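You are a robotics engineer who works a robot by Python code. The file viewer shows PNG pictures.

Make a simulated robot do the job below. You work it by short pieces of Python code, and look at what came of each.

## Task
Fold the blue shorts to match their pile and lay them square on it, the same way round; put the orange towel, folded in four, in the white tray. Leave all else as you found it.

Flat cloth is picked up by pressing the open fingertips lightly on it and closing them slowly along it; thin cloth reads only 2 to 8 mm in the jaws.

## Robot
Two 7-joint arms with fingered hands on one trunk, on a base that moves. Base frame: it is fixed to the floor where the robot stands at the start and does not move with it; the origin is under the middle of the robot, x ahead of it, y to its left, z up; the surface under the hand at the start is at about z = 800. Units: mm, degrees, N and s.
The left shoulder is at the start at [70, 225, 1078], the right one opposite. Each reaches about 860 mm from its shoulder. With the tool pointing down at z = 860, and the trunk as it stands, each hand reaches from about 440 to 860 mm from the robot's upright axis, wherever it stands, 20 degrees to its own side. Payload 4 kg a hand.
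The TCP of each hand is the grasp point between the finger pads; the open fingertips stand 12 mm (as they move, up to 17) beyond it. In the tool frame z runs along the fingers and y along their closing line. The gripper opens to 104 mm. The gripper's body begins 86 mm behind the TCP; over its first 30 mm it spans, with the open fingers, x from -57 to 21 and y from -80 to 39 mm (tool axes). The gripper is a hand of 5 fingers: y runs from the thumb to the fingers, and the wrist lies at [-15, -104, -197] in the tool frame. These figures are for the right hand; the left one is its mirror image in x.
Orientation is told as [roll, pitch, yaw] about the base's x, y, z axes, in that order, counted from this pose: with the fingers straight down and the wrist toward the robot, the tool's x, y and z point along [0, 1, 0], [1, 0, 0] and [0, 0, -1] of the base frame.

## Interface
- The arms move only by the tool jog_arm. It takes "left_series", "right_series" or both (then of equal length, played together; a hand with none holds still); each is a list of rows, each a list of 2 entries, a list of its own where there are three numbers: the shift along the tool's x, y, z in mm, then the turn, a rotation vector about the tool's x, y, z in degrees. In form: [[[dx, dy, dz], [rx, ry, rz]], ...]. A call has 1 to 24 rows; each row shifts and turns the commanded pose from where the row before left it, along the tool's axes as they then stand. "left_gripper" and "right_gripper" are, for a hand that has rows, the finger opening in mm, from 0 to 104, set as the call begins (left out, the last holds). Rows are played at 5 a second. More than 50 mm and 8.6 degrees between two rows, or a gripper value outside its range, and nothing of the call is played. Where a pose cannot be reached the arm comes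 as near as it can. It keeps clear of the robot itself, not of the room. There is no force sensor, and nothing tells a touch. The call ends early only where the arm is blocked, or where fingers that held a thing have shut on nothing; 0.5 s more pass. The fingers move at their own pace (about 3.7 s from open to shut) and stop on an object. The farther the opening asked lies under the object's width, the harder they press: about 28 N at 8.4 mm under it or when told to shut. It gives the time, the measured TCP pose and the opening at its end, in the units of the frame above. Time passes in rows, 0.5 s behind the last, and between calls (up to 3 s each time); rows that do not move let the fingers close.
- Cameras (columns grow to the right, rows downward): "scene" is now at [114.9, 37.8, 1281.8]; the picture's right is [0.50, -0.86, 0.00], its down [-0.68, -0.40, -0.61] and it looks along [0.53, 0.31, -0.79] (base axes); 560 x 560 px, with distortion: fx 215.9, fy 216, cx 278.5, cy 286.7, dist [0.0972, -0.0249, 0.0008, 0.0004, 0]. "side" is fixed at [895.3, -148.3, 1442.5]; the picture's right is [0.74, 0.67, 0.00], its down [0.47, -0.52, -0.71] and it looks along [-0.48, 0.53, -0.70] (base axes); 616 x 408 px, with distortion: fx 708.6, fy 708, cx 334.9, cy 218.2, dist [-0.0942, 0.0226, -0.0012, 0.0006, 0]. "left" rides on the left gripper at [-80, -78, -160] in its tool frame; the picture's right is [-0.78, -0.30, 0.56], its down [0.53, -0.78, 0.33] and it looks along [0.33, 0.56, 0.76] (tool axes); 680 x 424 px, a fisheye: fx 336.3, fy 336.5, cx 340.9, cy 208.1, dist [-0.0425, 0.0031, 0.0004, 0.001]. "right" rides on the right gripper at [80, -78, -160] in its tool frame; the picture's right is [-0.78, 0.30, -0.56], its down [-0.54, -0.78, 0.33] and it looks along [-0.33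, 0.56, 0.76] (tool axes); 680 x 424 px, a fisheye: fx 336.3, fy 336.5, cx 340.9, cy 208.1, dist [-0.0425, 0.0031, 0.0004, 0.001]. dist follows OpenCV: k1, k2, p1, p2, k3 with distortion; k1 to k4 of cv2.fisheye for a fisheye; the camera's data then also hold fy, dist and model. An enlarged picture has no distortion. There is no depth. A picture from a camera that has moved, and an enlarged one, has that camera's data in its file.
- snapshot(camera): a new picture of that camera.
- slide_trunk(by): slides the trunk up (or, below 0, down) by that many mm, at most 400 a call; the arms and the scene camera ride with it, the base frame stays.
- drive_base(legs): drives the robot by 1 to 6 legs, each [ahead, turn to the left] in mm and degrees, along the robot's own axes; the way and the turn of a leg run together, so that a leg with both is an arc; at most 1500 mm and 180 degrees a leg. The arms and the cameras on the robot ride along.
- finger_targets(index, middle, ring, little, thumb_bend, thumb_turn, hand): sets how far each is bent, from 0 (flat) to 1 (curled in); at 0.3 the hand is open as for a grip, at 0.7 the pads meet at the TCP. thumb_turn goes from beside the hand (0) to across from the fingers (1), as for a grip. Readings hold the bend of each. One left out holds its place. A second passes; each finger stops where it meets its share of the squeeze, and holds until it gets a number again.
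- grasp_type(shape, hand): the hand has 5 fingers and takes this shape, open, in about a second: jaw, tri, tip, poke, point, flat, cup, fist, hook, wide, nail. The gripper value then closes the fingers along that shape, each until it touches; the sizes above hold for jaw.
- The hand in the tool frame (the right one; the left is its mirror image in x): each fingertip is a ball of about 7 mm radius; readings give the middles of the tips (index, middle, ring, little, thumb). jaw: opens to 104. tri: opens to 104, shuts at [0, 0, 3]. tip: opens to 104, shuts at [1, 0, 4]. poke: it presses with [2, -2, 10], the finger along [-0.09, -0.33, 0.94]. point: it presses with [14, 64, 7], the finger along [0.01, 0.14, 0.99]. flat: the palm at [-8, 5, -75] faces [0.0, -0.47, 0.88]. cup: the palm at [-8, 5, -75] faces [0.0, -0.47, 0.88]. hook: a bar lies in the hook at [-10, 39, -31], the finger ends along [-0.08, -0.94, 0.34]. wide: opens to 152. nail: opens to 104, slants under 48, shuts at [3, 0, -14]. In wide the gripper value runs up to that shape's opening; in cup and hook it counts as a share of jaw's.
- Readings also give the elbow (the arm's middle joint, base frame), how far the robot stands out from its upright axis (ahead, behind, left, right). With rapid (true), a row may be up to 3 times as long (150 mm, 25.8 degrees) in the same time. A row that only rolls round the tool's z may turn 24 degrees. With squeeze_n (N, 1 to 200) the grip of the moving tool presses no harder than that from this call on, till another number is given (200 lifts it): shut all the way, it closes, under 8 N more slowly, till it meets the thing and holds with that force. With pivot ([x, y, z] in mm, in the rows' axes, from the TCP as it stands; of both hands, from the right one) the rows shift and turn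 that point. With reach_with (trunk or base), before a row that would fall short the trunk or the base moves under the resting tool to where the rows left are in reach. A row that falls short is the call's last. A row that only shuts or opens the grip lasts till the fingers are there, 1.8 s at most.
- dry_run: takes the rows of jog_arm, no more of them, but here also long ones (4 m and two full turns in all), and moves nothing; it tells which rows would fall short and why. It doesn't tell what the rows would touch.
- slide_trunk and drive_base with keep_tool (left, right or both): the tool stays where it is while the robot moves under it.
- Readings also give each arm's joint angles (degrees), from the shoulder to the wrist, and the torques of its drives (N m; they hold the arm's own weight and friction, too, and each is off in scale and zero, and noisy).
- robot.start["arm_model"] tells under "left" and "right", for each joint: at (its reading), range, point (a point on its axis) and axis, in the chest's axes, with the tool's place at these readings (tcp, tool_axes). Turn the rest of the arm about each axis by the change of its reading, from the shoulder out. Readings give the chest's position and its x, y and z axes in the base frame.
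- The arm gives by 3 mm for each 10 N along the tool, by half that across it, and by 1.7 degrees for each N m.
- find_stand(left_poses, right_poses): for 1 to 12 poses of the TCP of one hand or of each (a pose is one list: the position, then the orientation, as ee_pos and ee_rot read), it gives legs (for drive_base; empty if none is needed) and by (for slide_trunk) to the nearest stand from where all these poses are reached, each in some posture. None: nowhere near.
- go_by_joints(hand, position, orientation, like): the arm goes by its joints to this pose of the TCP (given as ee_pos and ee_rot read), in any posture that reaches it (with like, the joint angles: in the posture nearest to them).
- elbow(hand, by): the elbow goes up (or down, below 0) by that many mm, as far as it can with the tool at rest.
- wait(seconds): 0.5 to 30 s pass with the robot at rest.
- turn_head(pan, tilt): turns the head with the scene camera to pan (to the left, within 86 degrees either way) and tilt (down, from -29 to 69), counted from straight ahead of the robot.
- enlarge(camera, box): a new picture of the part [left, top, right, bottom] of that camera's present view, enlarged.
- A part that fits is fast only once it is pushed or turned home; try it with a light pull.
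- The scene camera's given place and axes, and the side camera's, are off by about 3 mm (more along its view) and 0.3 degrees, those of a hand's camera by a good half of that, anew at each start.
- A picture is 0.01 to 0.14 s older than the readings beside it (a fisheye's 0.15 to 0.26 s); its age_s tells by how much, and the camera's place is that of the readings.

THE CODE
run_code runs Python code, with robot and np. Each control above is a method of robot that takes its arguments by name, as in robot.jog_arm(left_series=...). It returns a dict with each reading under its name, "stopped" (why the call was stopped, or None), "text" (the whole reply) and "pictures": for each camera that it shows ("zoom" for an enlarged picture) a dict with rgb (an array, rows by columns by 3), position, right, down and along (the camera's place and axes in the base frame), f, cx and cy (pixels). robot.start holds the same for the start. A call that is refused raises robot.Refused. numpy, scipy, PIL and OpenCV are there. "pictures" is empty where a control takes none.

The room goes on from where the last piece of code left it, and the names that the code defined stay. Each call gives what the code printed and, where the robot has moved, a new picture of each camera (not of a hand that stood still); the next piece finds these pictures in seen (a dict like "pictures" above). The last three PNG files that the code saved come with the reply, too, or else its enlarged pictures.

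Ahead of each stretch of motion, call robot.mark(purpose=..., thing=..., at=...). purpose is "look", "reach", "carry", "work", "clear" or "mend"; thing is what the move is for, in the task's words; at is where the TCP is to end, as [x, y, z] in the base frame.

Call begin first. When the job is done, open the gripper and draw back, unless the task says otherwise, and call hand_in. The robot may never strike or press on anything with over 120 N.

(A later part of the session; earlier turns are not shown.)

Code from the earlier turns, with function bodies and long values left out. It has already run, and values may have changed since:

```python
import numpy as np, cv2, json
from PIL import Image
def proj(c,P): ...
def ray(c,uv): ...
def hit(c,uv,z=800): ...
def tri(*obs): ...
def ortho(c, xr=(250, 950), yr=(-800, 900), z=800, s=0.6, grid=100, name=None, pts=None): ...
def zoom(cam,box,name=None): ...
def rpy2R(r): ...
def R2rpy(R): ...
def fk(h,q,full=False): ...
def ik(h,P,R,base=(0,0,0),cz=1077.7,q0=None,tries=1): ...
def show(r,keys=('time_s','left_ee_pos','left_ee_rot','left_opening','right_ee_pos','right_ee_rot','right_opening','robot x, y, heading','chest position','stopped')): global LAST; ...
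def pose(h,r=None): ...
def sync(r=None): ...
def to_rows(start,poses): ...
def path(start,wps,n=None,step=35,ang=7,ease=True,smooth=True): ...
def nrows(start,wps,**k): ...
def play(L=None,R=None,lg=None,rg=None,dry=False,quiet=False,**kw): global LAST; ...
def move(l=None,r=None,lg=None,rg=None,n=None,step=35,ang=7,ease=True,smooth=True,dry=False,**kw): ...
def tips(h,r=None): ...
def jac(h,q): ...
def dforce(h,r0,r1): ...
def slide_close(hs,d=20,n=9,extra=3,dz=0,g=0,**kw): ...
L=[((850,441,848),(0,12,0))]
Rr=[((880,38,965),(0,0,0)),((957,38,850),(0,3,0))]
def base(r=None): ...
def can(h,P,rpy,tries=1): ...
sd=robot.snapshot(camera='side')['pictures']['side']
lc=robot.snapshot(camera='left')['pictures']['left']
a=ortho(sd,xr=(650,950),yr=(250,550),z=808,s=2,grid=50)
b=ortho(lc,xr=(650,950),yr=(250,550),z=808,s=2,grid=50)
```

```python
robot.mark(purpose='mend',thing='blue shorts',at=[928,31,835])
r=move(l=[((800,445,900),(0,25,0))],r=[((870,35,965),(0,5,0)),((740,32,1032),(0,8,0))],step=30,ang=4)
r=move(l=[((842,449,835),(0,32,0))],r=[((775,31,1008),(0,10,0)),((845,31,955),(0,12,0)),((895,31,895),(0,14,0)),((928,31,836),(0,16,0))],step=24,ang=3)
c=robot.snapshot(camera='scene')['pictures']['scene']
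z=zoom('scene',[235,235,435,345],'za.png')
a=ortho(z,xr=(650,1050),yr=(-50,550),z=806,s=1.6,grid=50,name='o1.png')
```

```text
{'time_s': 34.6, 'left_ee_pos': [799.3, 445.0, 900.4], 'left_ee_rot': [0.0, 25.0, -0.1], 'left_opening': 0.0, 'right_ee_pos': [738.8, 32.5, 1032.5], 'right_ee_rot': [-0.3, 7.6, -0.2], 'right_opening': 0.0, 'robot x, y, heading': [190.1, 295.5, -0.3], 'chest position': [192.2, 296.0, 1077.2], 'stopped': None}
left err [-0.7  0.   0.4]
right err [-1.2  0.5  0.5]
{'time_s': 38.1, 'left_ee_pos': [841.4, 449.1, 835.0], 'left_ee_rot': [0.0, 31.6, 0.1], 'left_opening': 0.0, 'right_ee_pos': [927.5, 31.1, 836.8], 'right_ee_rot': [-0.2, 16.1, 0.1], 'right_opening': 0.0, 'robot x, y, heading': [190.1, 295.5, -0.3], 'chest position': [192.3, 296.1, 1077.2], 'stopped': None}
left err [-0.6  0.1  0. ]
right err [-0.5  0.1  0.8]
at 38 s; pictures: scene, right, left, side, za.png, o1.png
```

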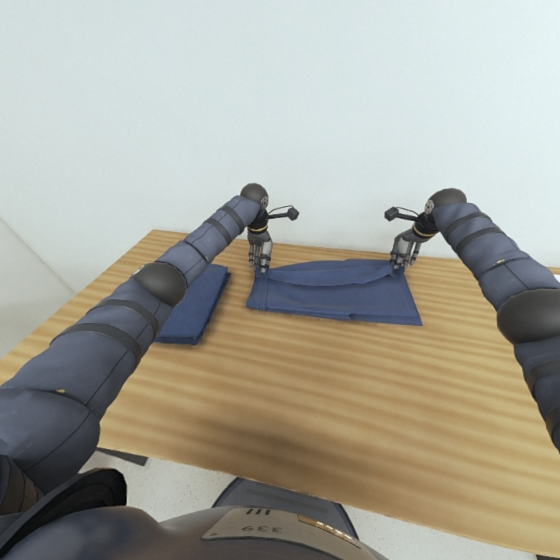

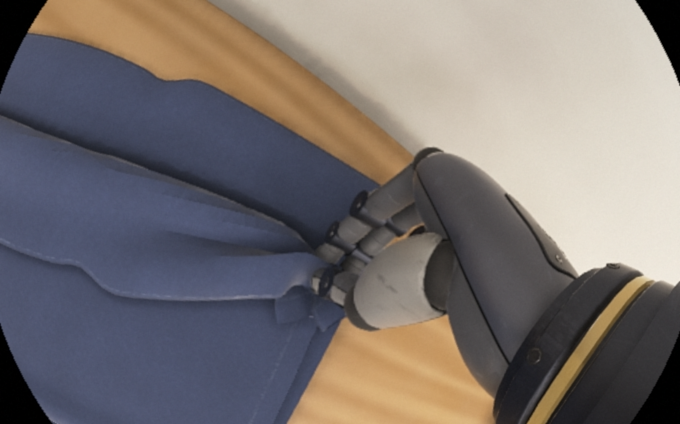

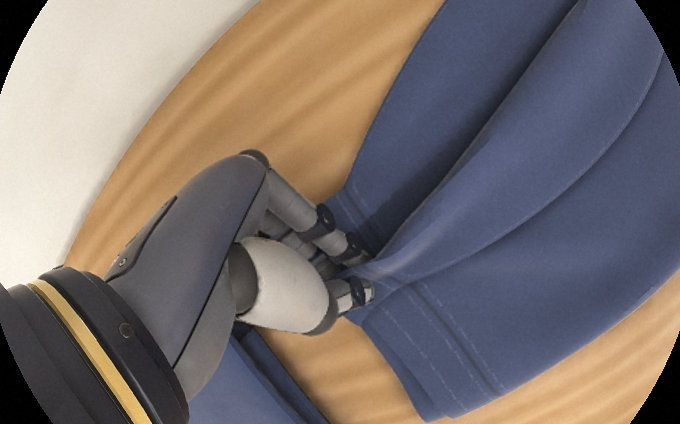

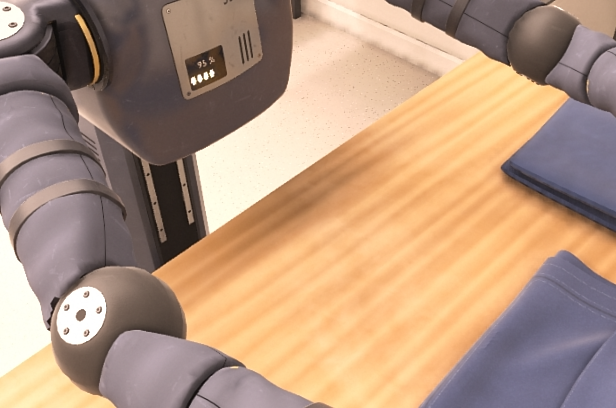

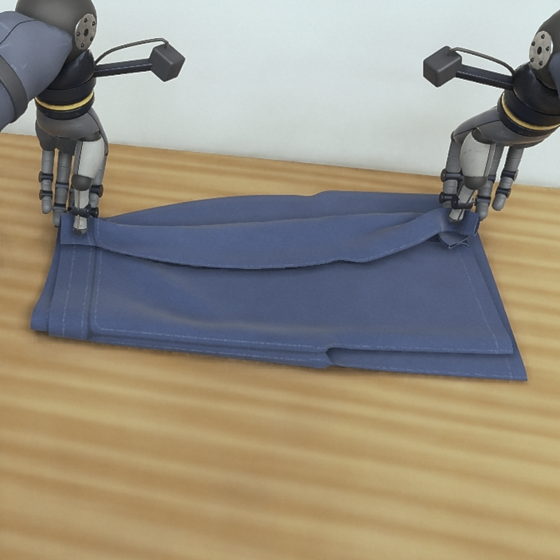

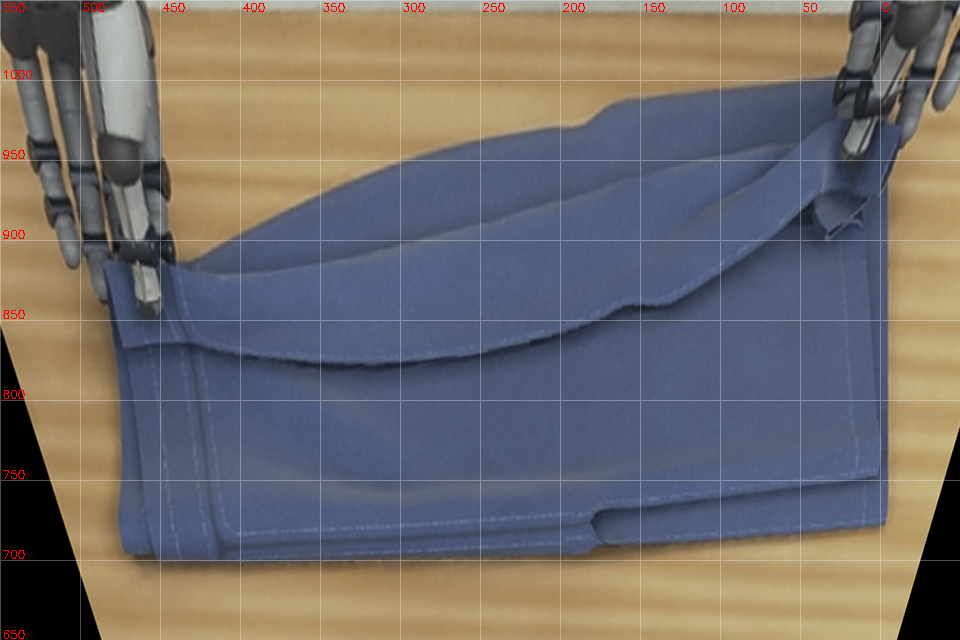

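```python
robot.mark(purpose='clear',thing='blue shorts',at=[930,31,900])
r=move(l=[((850,449,842),(0,30,0))],r=[((936,31,842),(0,13,0))],lg=45,rg=45,n=7)
r=move(l=[((835,449,900),(0,10,0))],r=[((915,45,900),(0,0,0))],ang=4)
z=zoom('scene',[235,235,435,345],'za.png')
a=ortho(z,xr=(650,1050),yr=(-50,550),z=812,s=1.6,grid=50,name='o1.png')
```

```text
{'time_s': 39.9, 'left_ee_pos': [849.2, 448.8, 842.9], 'left_ee_rot': [0.4, 29.8, 0.3], 'left_opening': 45.9, 'right_ee_pos': [935.3, 30.9, 842.3], 'right_ee_rot': [-0.2, 12.9, 0.1], 'right_opening': 44.8, 'robot x, y, heading': [190.1, 295.5, -0.3], 'chest position': [192.1, 295.9, 1077.2], 'stopped': None}
left err [-0.8 -0.2  0.9]
right err [-0.7 -0.1  0.3]
{'time_s': 41.8, 'left_ee_pos': [833.8, 448.9, 900.4], 'left_ee_rot': [0.2, 9.9, 0.2], 'left_opening': 45.9, 'right_ee_pos': [913.5, 44.5, 901.0], 'right_ee_rot': [-0.1, -0.1, 0.1], 'right_opening': 44.8, 'robot x, y, heading': [190.1, 295.5, -0.3], 'chest position': [192.2, 296.0, 1076.5], 'stopped': None}
left err [-1.2 -0.1  0.4]
right err [-1.5 -0.5  1. ]
at 42 s; pictures: scene, right, left, side, za.png, o1.png
```

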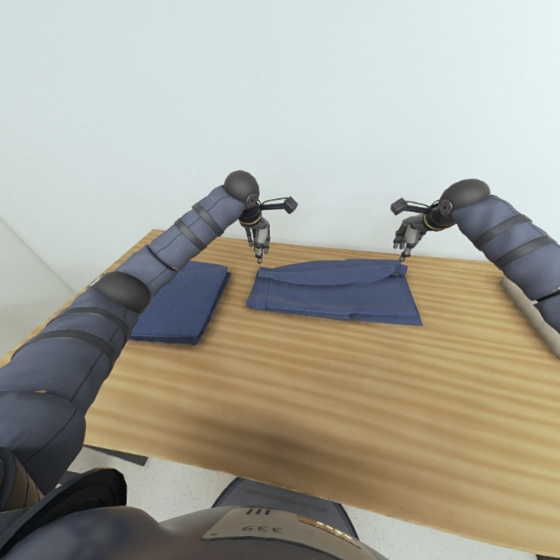

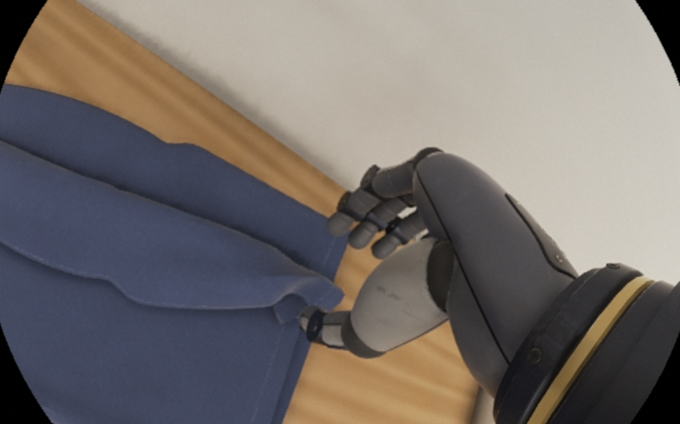

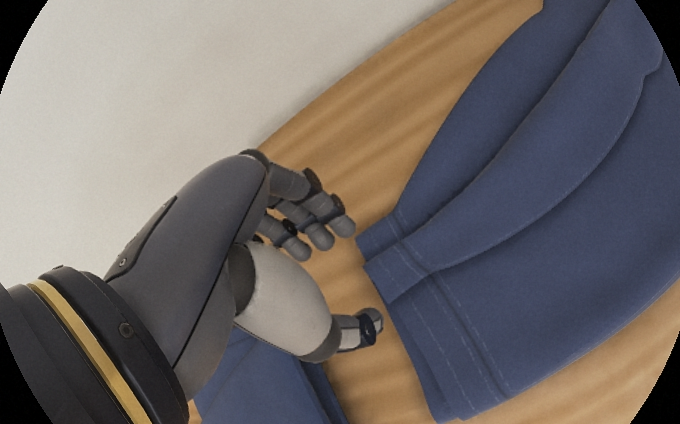

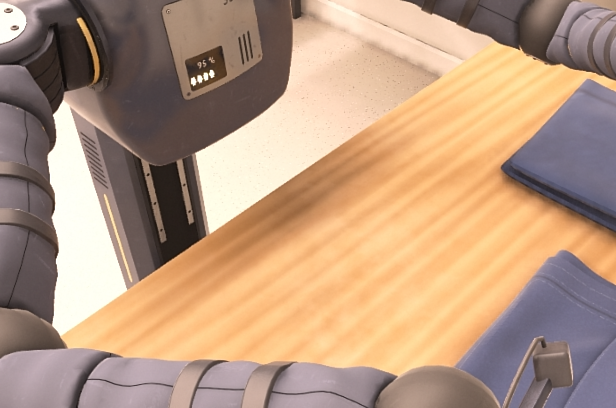

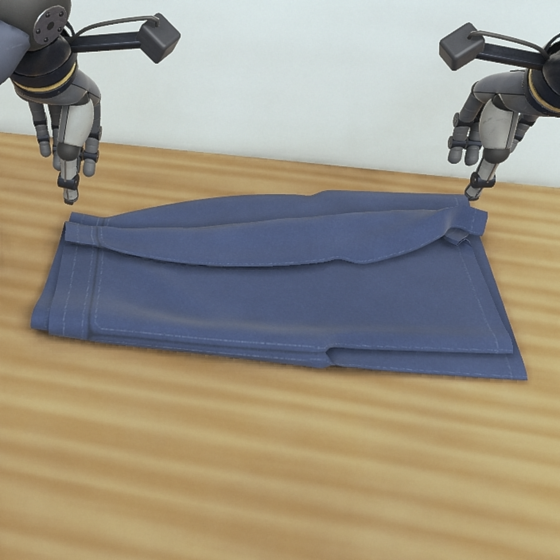

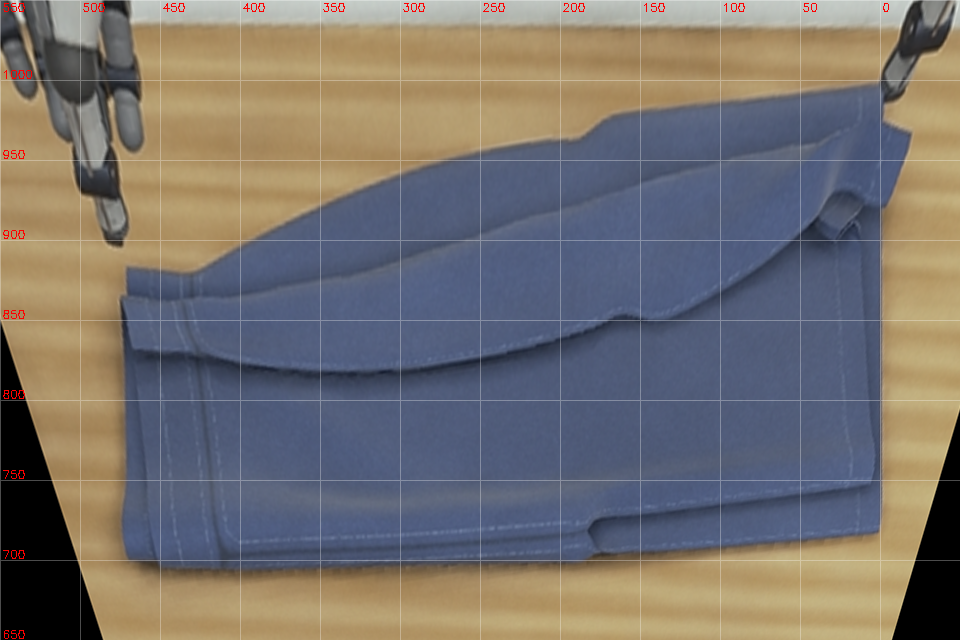

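```python
zl=zoom('left',[340,170,500,330],'za.png')
zr=zoom('right',[220,220,380,380],'zb.png')
lc=robot.snapshot(camera='left')['pictures']['left']; rc=robot.snapshot(camera='right')['pictures']['right']; sc=robot.snapshot(camera='scene')['pictures']['scene']
print('notch flap',tri((lc,(648,74)),(rc,(104,279)),(z,(336,260))))
print('flap waist corner',tri((lc,(389,303)),(z,(65,242))))
print('flap waist fold',tri((lc,(364,265)),(z,(65,222))))
print('far waist corner',tri((lc,(356,237)),(z,(72,212))))
print('far notch',tri((rc,(167,143)),(z,(311,196))))
a=ortho(lc,xr=(650,1050),yr=(200,550),z=812,s=1.6,grid=50);b=ortho(rc,xr=(650,1050),yr=(-50,300),z=812,s=1.6,grid=50)
Image.fromarray(np.hstack([a,b])).save('o1.png')
```

```text
notch flap (array([849.3, 163.2, 817. ]), [3.2, 1.8, 3.3])
flap waist corner (array([815. , 462.7, 825.7]), [1.1, 1.1])
flap waist fold (array([853.9, 471.5, 820.2]), [0.1, 0.1])
far waist corner (array([881.3, 470.2, 813. ]), [0.2, 0.2])
far notch (array([977.4, 184.8, 801.1]), [0.6, 0.6])
at 42 s; pictures: za.png, zb.png, o1.png
```

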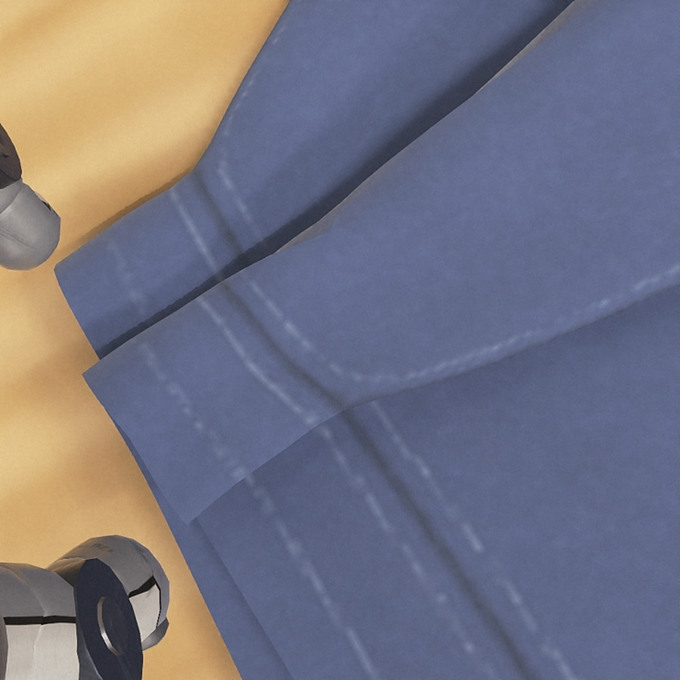

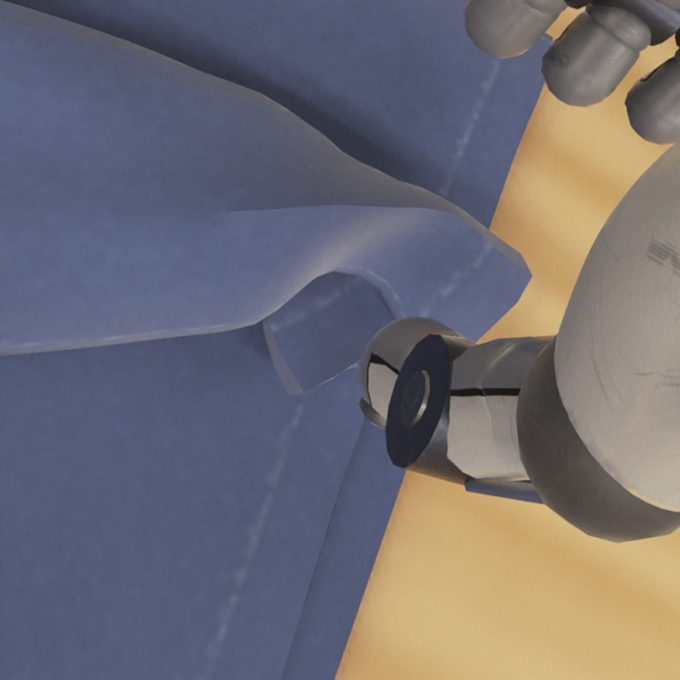

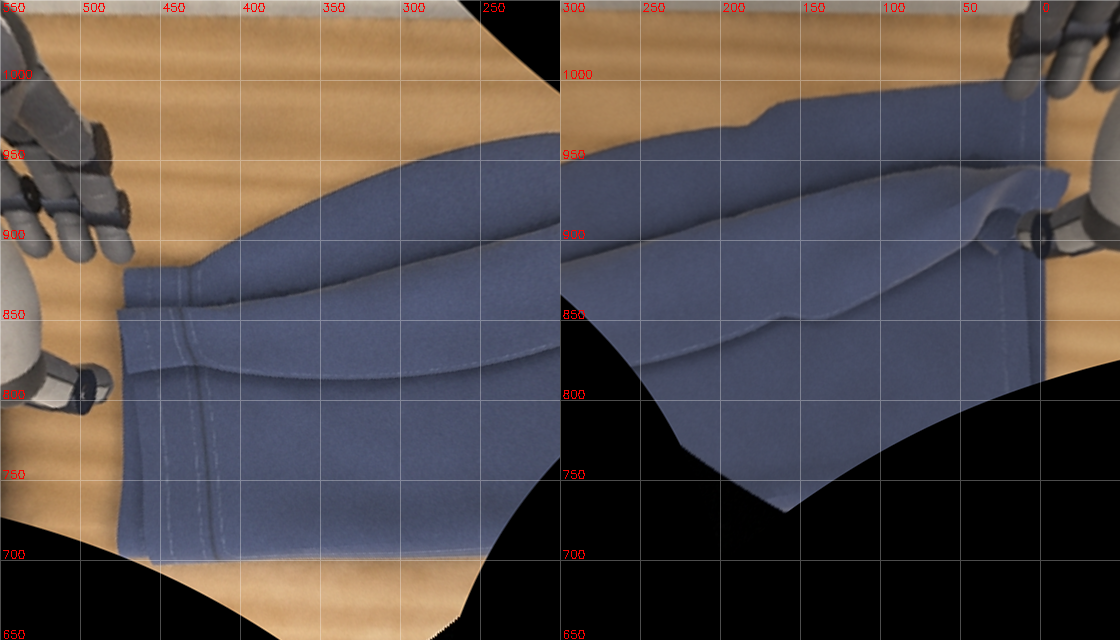

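```python
robot.mark(purpose='mend',thing='blue shorts',at=[868,120,819])
print(can('right',(1010,125,835),(0,0,0)),can('left',(925,340,835),(0,0,0)))
r=move(l=[((826,350,850),(0,0,0)),((825,338,819.5),(0,0,0))],r=[((870,112,850),(0,0,10)),((870,122,819.5),(0,0,10))],lg=30,rg=30,step=18)
print(tips('left'),tips('right'))
```

```text
(5.2, [85.0, -0.0, -80.0, 7.0, 73.0, -49.0, 9.0]) (0.0, [72.0, 8.0, -61.0, 56.0, 35.0, -73.0, 43.0])
{'time_s': 44.4, 'left_ee_pos': [823.8, 337.8, 819.9], 'left_ee_rot': [0.3, -0.2, 0.1], 'left_opening': 29.5, 'right_ee_pos': [869.2, 121.4, 820.7], 'right_ee_rot': [0.0, -0.2, 10.1], 'right_opening': 27.7, 'robot x, y, heading': [190.1, 295.5, -0.3], 'chest position': [192.0, 295.9, 1076.6], 'stopped': None}
left err [-1.2 -0.2  0.4]
right err [-0.8 -0.6  1.2]
[[845.4 331.4 815.6]
 [846.2 349.7 816.1]
 [846.8 365.9 819.9]
 [848.6 380.4 832.3]
 [800.8 338.  816.8]] [[890.  130.8 816.8]
 [892.4 114.2 816.2]
 [897.2  98.1 820. ]
 [900.4  83.1 833. ]
 [846.1 117.5 818. ]]
at 44 s; pictures: scene, right, left, side
```

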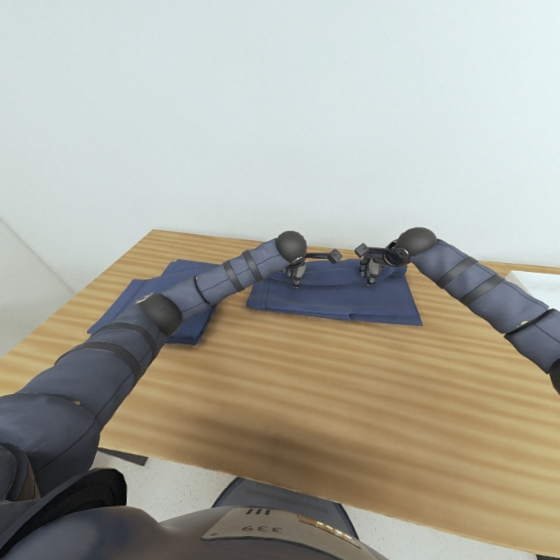

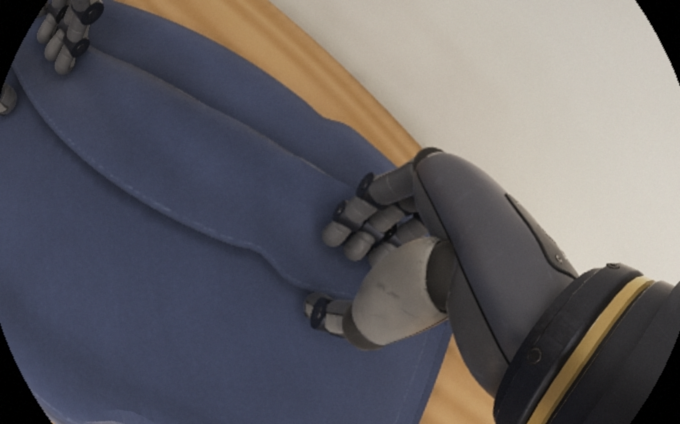

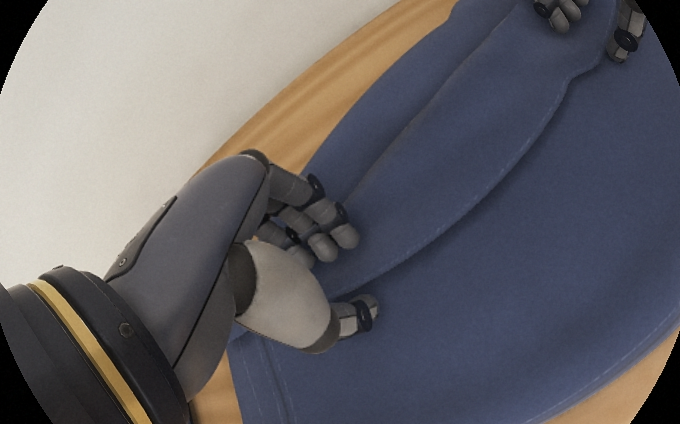

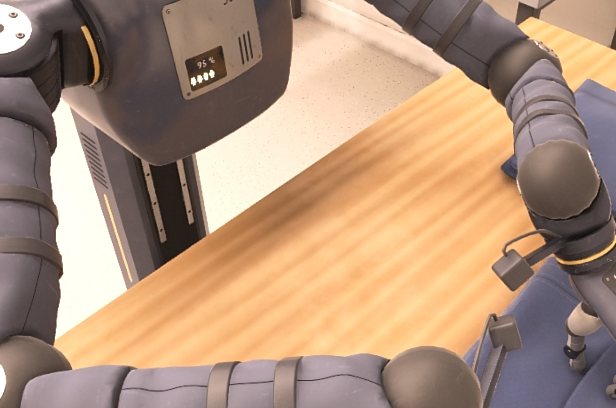

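```python
r=slide_close(['left','right'],d=5,n=5,extra=3,dz=-1)
r=move(l=[((838,338,845),None)],r=[((884,123,845),None)],n=4)
a=zoom('left',[280,170,480,370],'za.png');b=zoom('right',[200,170,400,370],'zb.png');z=zoom('scene',[235,235,435,345],'zc.png')
```

```text
{'time_s': 46.5, 'left_ee_pos': [829.1, 337.5, 819.9], 'left_ee_rot': [0.2, -0.2, 0.1], 'left_opening': 0.0, 'right_ee_pos': [873.5, 122.7, 819.7], 'right_ee_rot': [0.0, -0.2, 10.1], 'right_opening': 0.0, 'robot x, y, heading': [190.1, 295.5, -0.3], 'chest position': [191.9, 295.9, 1076.6], 'stopped': None}
left err [-0.9 -0.5  1.4]
right err [-1.4 -0.2  1.2]
{'time_s': 47.8, 'left_ee_pos': [837.4, 337.6, 845.4], 'left_ee_rot': [0.2, -0.1, 0.1], 'left_opening': 0.0, 'right_ee_pos': [883.6, 123.0, 846.3], 'right_ee_rot': [0.0, -0.2, 10.1], 'right_opening': 0.0, 'robot x, y, heading': [190.1, 295.5, -0.3], 'chest position': [192.2, 296.0, 1076.5], 'stopped': None}
left err [-0.6 -0.4  0.4]
right err [-0.4  0.   1.3]
at 48 s; pictures: scene, right, left, side, za.png, zb.png, zc.png
```

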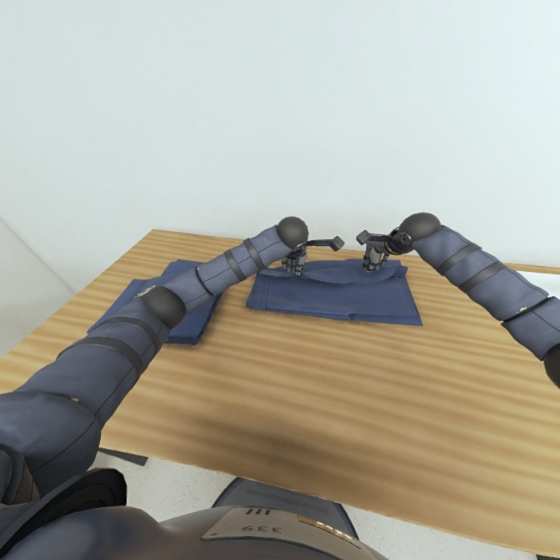

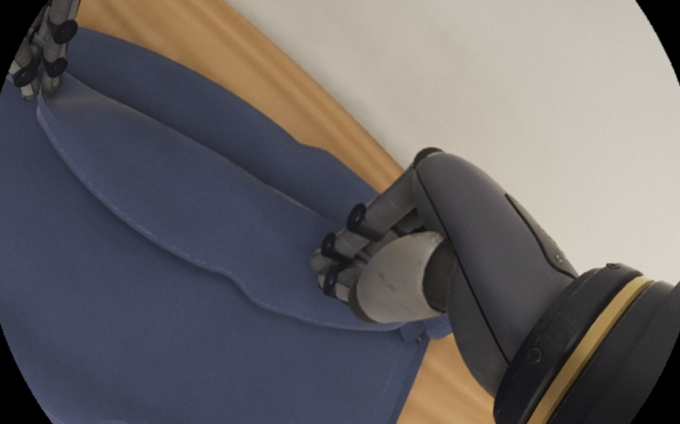

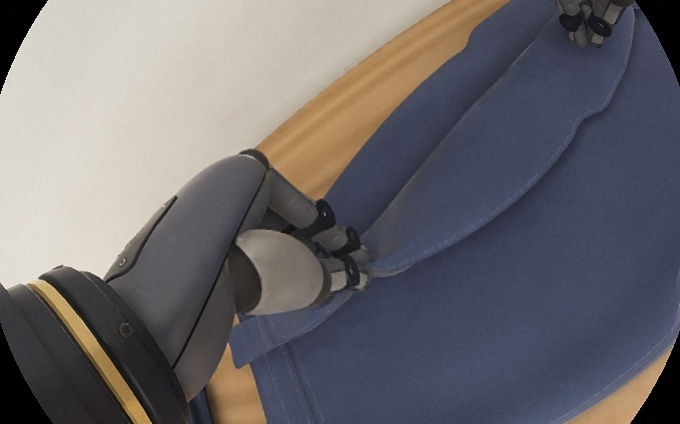

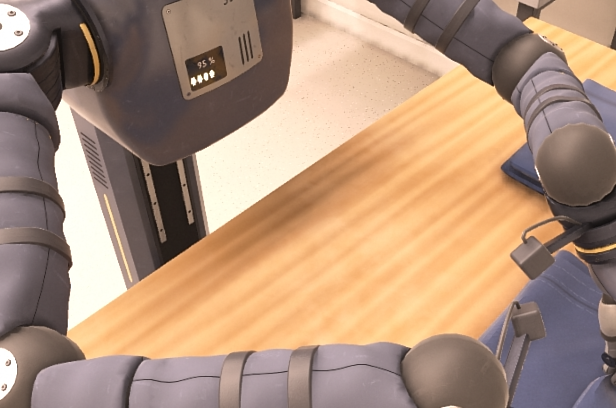

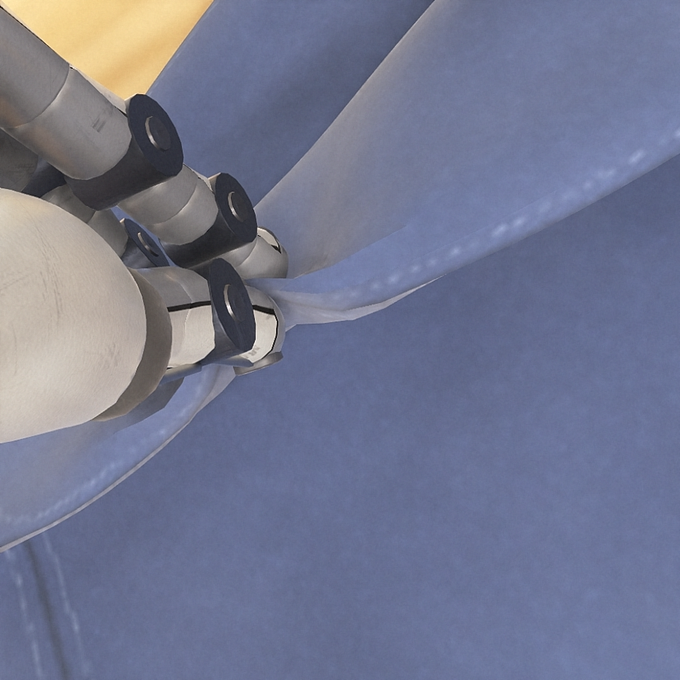

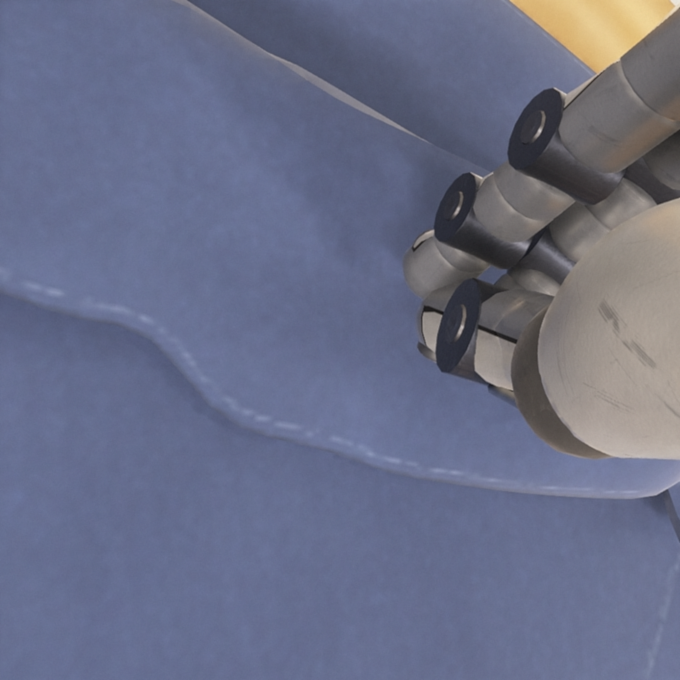

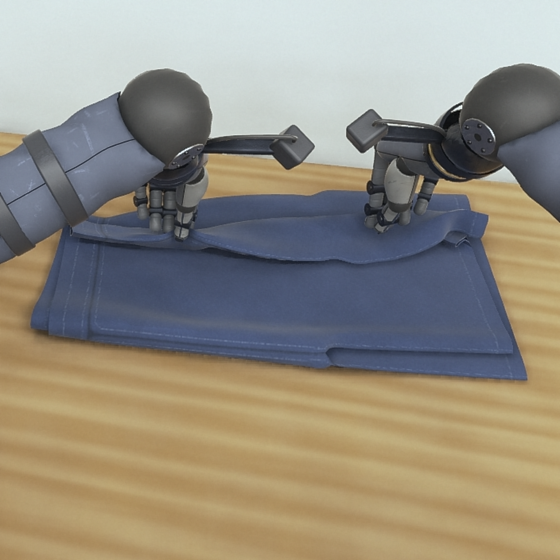

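```python
for uv in [(230,412),(400,468),(600,495)]: print(hit(b,uv,815).round(1))
r=move(r=[((870,118,836),(0,0,10))],rg=36,n=7)
r=move(r=[((870,118,816.5),(0,0,10))],n=4); print(tips('right'))
r=slide_close(['right'],d=5,n=6,extra=3,dz=-0.5)
r=move(r=[((886,120,845),None)],n=4)
b=zoom('right',[200,170,400,370],'zb.png');z=zoom('scene',[235,235,435,345],'zc.png')
```

```text
[848.8 142.4 815. ]
[860.9 105.3 815. ]
[885.4  56.8 815. ]
{'time_s': 50.1, 'left_ee_pos': [837.4, 337.7, 845.1], 'left_ee_rot': [0.3, -0.1, 0.1], 'left_opening': 0.0, 'right_ee_pos': [869.6, 118.2, 837.0], 'right_ee_rot': [0.0, -0.3, 10.2], 'right_opening': 34.0, 'robot x, y, heading': [190.1, 295.5, -0.3], 'chest position': [192.2, 295.9, 1076.6], 'stopped': None}
right err [-0.4  0.2  1. ]
{'time_s': 51.4, 'left_ee_pos': [837.2, 337.7, 845.3], 'left_ee_rot': [0.2, -0.1, 0.1], 'left_opening': 0.0, 'right_ee_pos': [869.4, 117.8, 818.7], 'right_ee_rot': [0.0, -0.3, 10.1], 'right_opening': 34.2, 'robot x, y, heading': [190.1, 295.5, -0.3], 'chest position': [192.0, 296.0, 1076.6], 'stopped': None}
right err [-0.6 -0.2  2.2]
[[892.8 128.3 814.9]
 [896.1 111.8 815.1]
 [898.8  95.  818.9]
 [902.8  80.7 830.9]
 [844.  112.8 815.9]]
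{'time_s': 55.1, 'left_ee_pos': [836.8, 337.8, 845.6], 'left_ee_rot': [0.2, -0.2, 0.1], 'left_opening': 0.0, 'right_ee_pos': [873.0, 118.8, 818.8], 'right_ee_rot': [0.0, -0.2, 10.2], 'right_opening': 0.0, 'robot x, y, heading': [190.1, 295.5, -0.3], 'chest position': [191.4, 296.0, 1076.6], 'stopped': None}
right err [-1.9 -0.1  2.8]
{'time_s': 56.3, 'left_ee_pos': [837.4, 337.8, 845.3], 'left_ee_rot': [0.2, -0.1, 0.1], 'left_opening': 0.0, 'right_ee_pos': [885.5, 120.0, 846.5], 'right_ee_rot': [0.0, -0.2, 10.2], 'right_opening': 0.0, 'robot x, y, heading': [190.1, 295.5, -0.3], 'chest position': [192.2, 296.0, 1076.6], 'stopped': None}
right err [-0.5  0.   1.5]
at 56 s; pictures: scene, right, side, zb.png, zc.png
```

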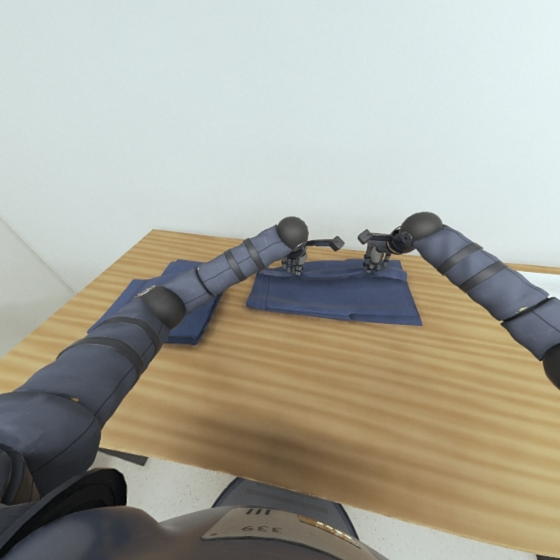

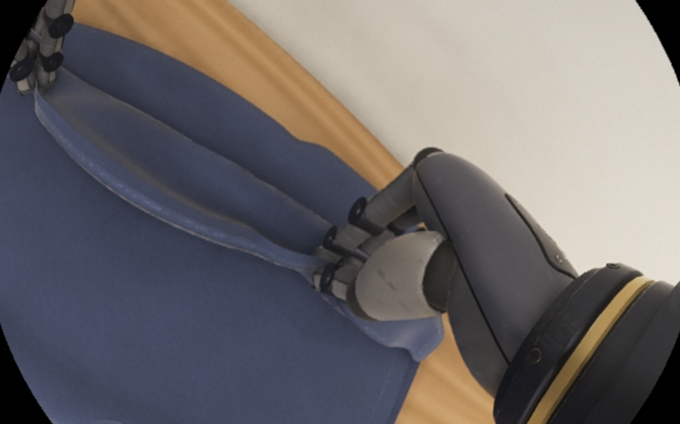

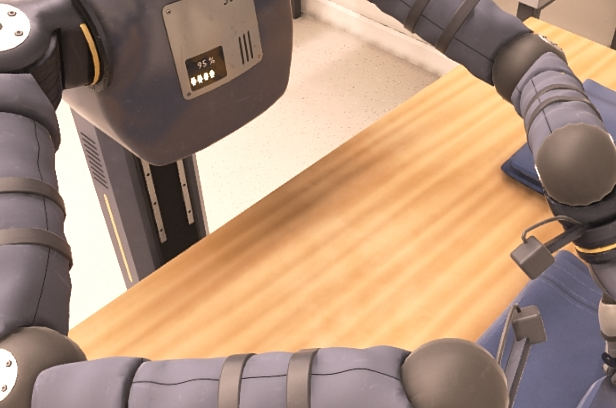

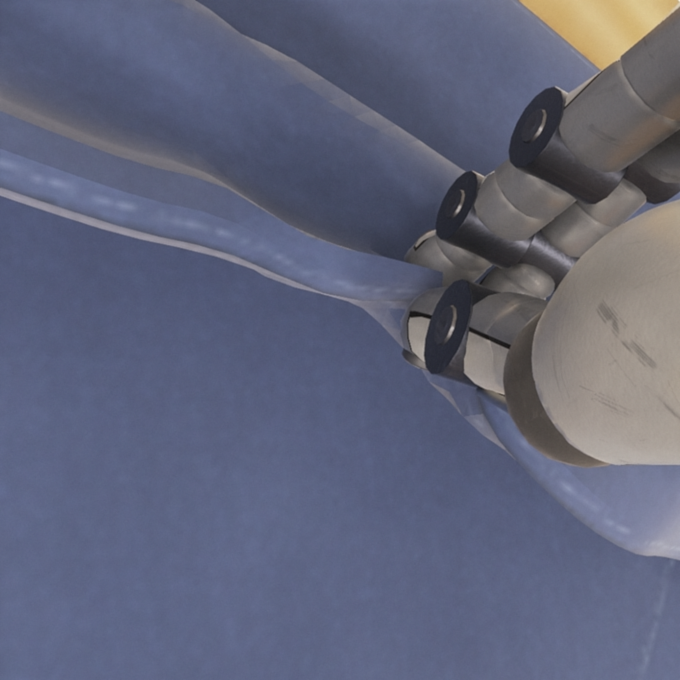

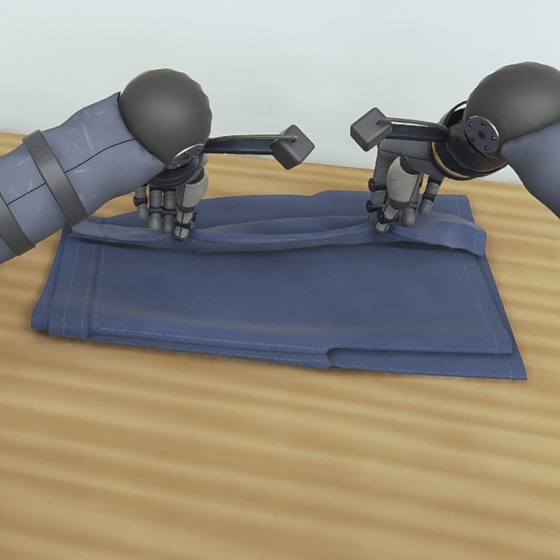

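```python
for x in (995,1003): print(can('right',(x,112,838),(0,0,8)),can('right',(x,112,838),(0,-5,8)))
robot.mark(purpose='mend',thing='blue shorts',at=[998,112,838])
r=move(l=[((872,337,866),(0,8,0)),((918,336,838),(0,20,0))],r=[((938,116,882),(0,0,10)),((998,112,840),(0,-2,8))],step=14,ang=3)
z=zoom('scene',[235,225,435,345],'zc.png');b=zoom('right',[100,100,480,424],'zb.png')
```

```text
(0.0, [80.0, 9.0, -60.0, 24.0, 57.0, -56.0, 5.0]) (0.0, [77.0, 15.0, -61.0, 38.0, 54.0, -53.0, 13.0])
(0.8, [84.0, 1.0, -49.0, 7.0, 52.0, -52.0, -5.0]) (0.0, [78.0, 12.0, -61.0, 32.0, 55.0, -52.0, 9.0])
{'time_s': 59.4, 'left_ee_pos': [913.8, 334.4, 841.2], 'left_ee_rot': [0.2, 19.2, -0.1], 'left_opening': 0.0, 'right_ee_pos': [996.9, 112.8, 841.8], 'right_ee_rot': [0.1, -2.0, 8.1], 'right_opening': 0.0, 'robot x, y, heading': [190.1, 295.5, -0.3], 'chest position': [192.0, 295.4, 1075.8], 'stopped': None}
left err [-4.2 -1.6  3.2]
right err [-1.1  0.8  1.8]
at 60 s; pictures: scene, right, left, side, zc.png, zb.png
```

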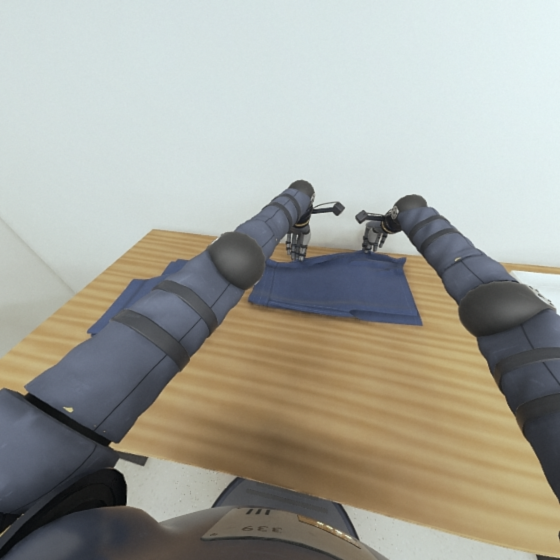

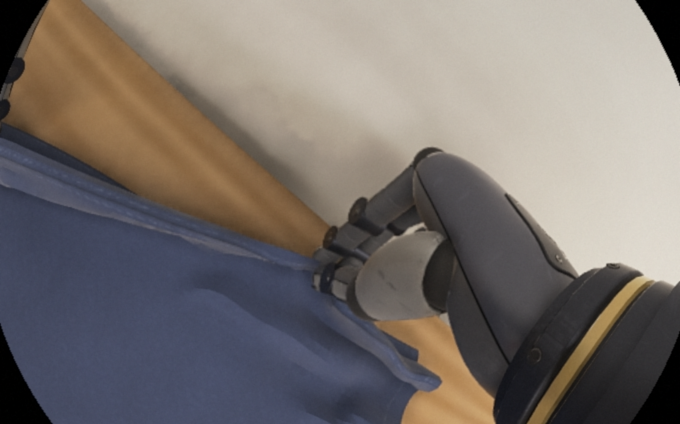

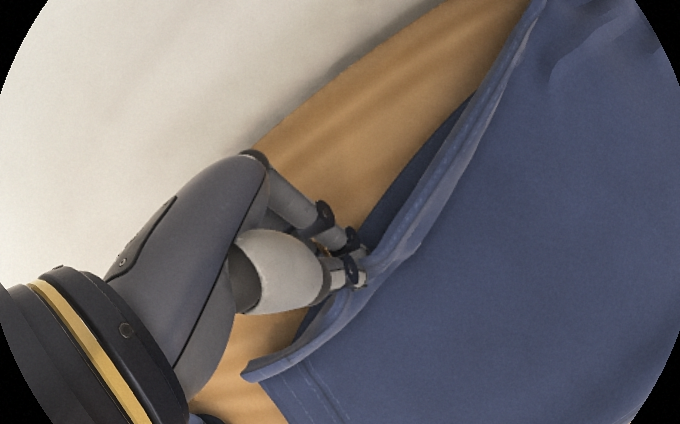

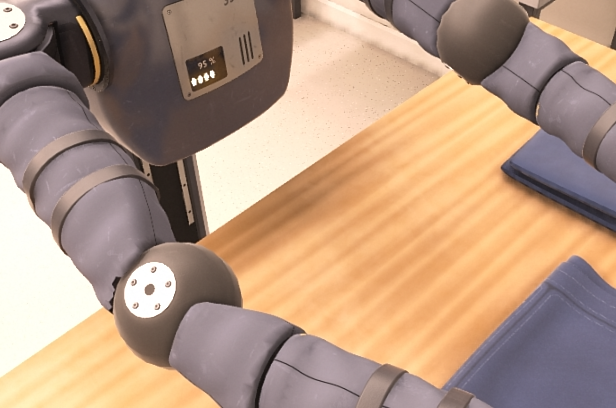

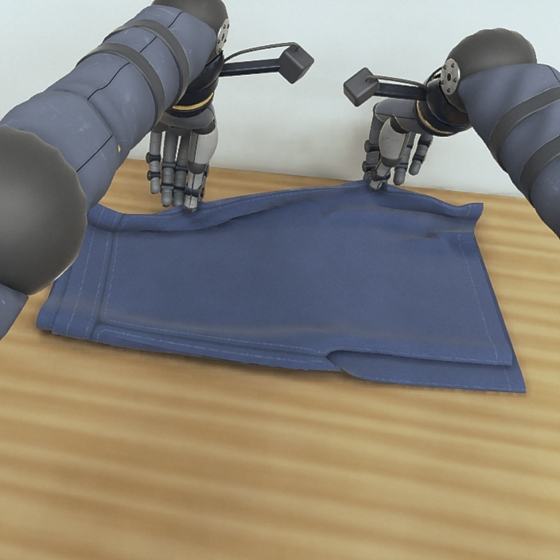

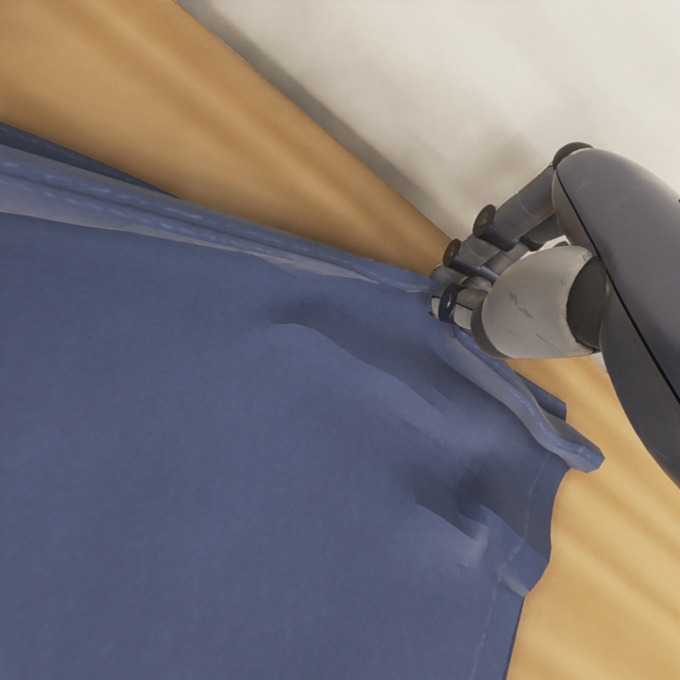

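```python
robot.mark(purpose='clear',thing='blue shorts',at=[940,90,900])
r=move(l=[((916,336,836),(0,16,0))],r=[((999,112,836),(0,-3,8))],lg=30,rg=30,n=6)
r=move(l=[((905,345,870),(0,8,0)),((850,400,920),(0,0,0))],r=[((990,108,870),(0,-3,8)),((930,70,920),(0,0,8))],step=25,ang=4)
z=zoom('scene',[235,225,435,345],'za.png')
lc=robot.snapshot(camera='left')['pictures']['left']; rc=robot.snapshot(camera='right')['pictures']['right']
a=ortho(z,xr=(650,1050),yr=(-50,550),z=810,s=1.6,grid=50,name='o1.png')
a=ortho(lc,xr=(650,1050),yr=(200,550),z=810,s=1.6,grid=50);b=ortho(rc,xr=(650,1050),yr=(-50,300),z=810,s=1.6,grid=50)
Image.fromarray(np.hstack([a,b])).save('o2.png')
```

```text
{'time_s': 61.3, 'left_ee_pos': [912.0, 335.8, 839.1], 'left_ee_rot': [0.2, 15.3, 0.2], 'left_opening': 32.1, 'right_ee_pos': [998.3, 112.0, 837.0], 'right_ee_rot': [0.1, -3.0, 8.1], 'right_opening': 31.5, 'robot x, y, heading': [190.1, 295.5, -0.3], 'chest position': [192.3, 295.7, 1075.6], 'stopped': None}
left err [-4.  -0.2  3.1]
right err [-0.7  0.   1. ]
{'time_s': 63.4, 'left_ee_pos': [844.4, 400.0, 922.8], 'left_ee_rot': [0.0, -0.6, 0.3], 'left_opening': 32.1, 'right_ee_pos': [928.3, 70.0, 920.5], 'right_ee_rot': [-0.1, -0.3, 7.9], 'right_opening': 31.5, 'robot x, y, heading': [190.1, 295.5, -0.3], 'chest position': [192.0, 296.0, 1075.6], 'stopped': None}
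left err [-5.6 -0.   2.8]
right err [-1.7  0.   0.5]
at 63 s; pictures: scene, right, left, side, za.png, o1.png, o2.png
```

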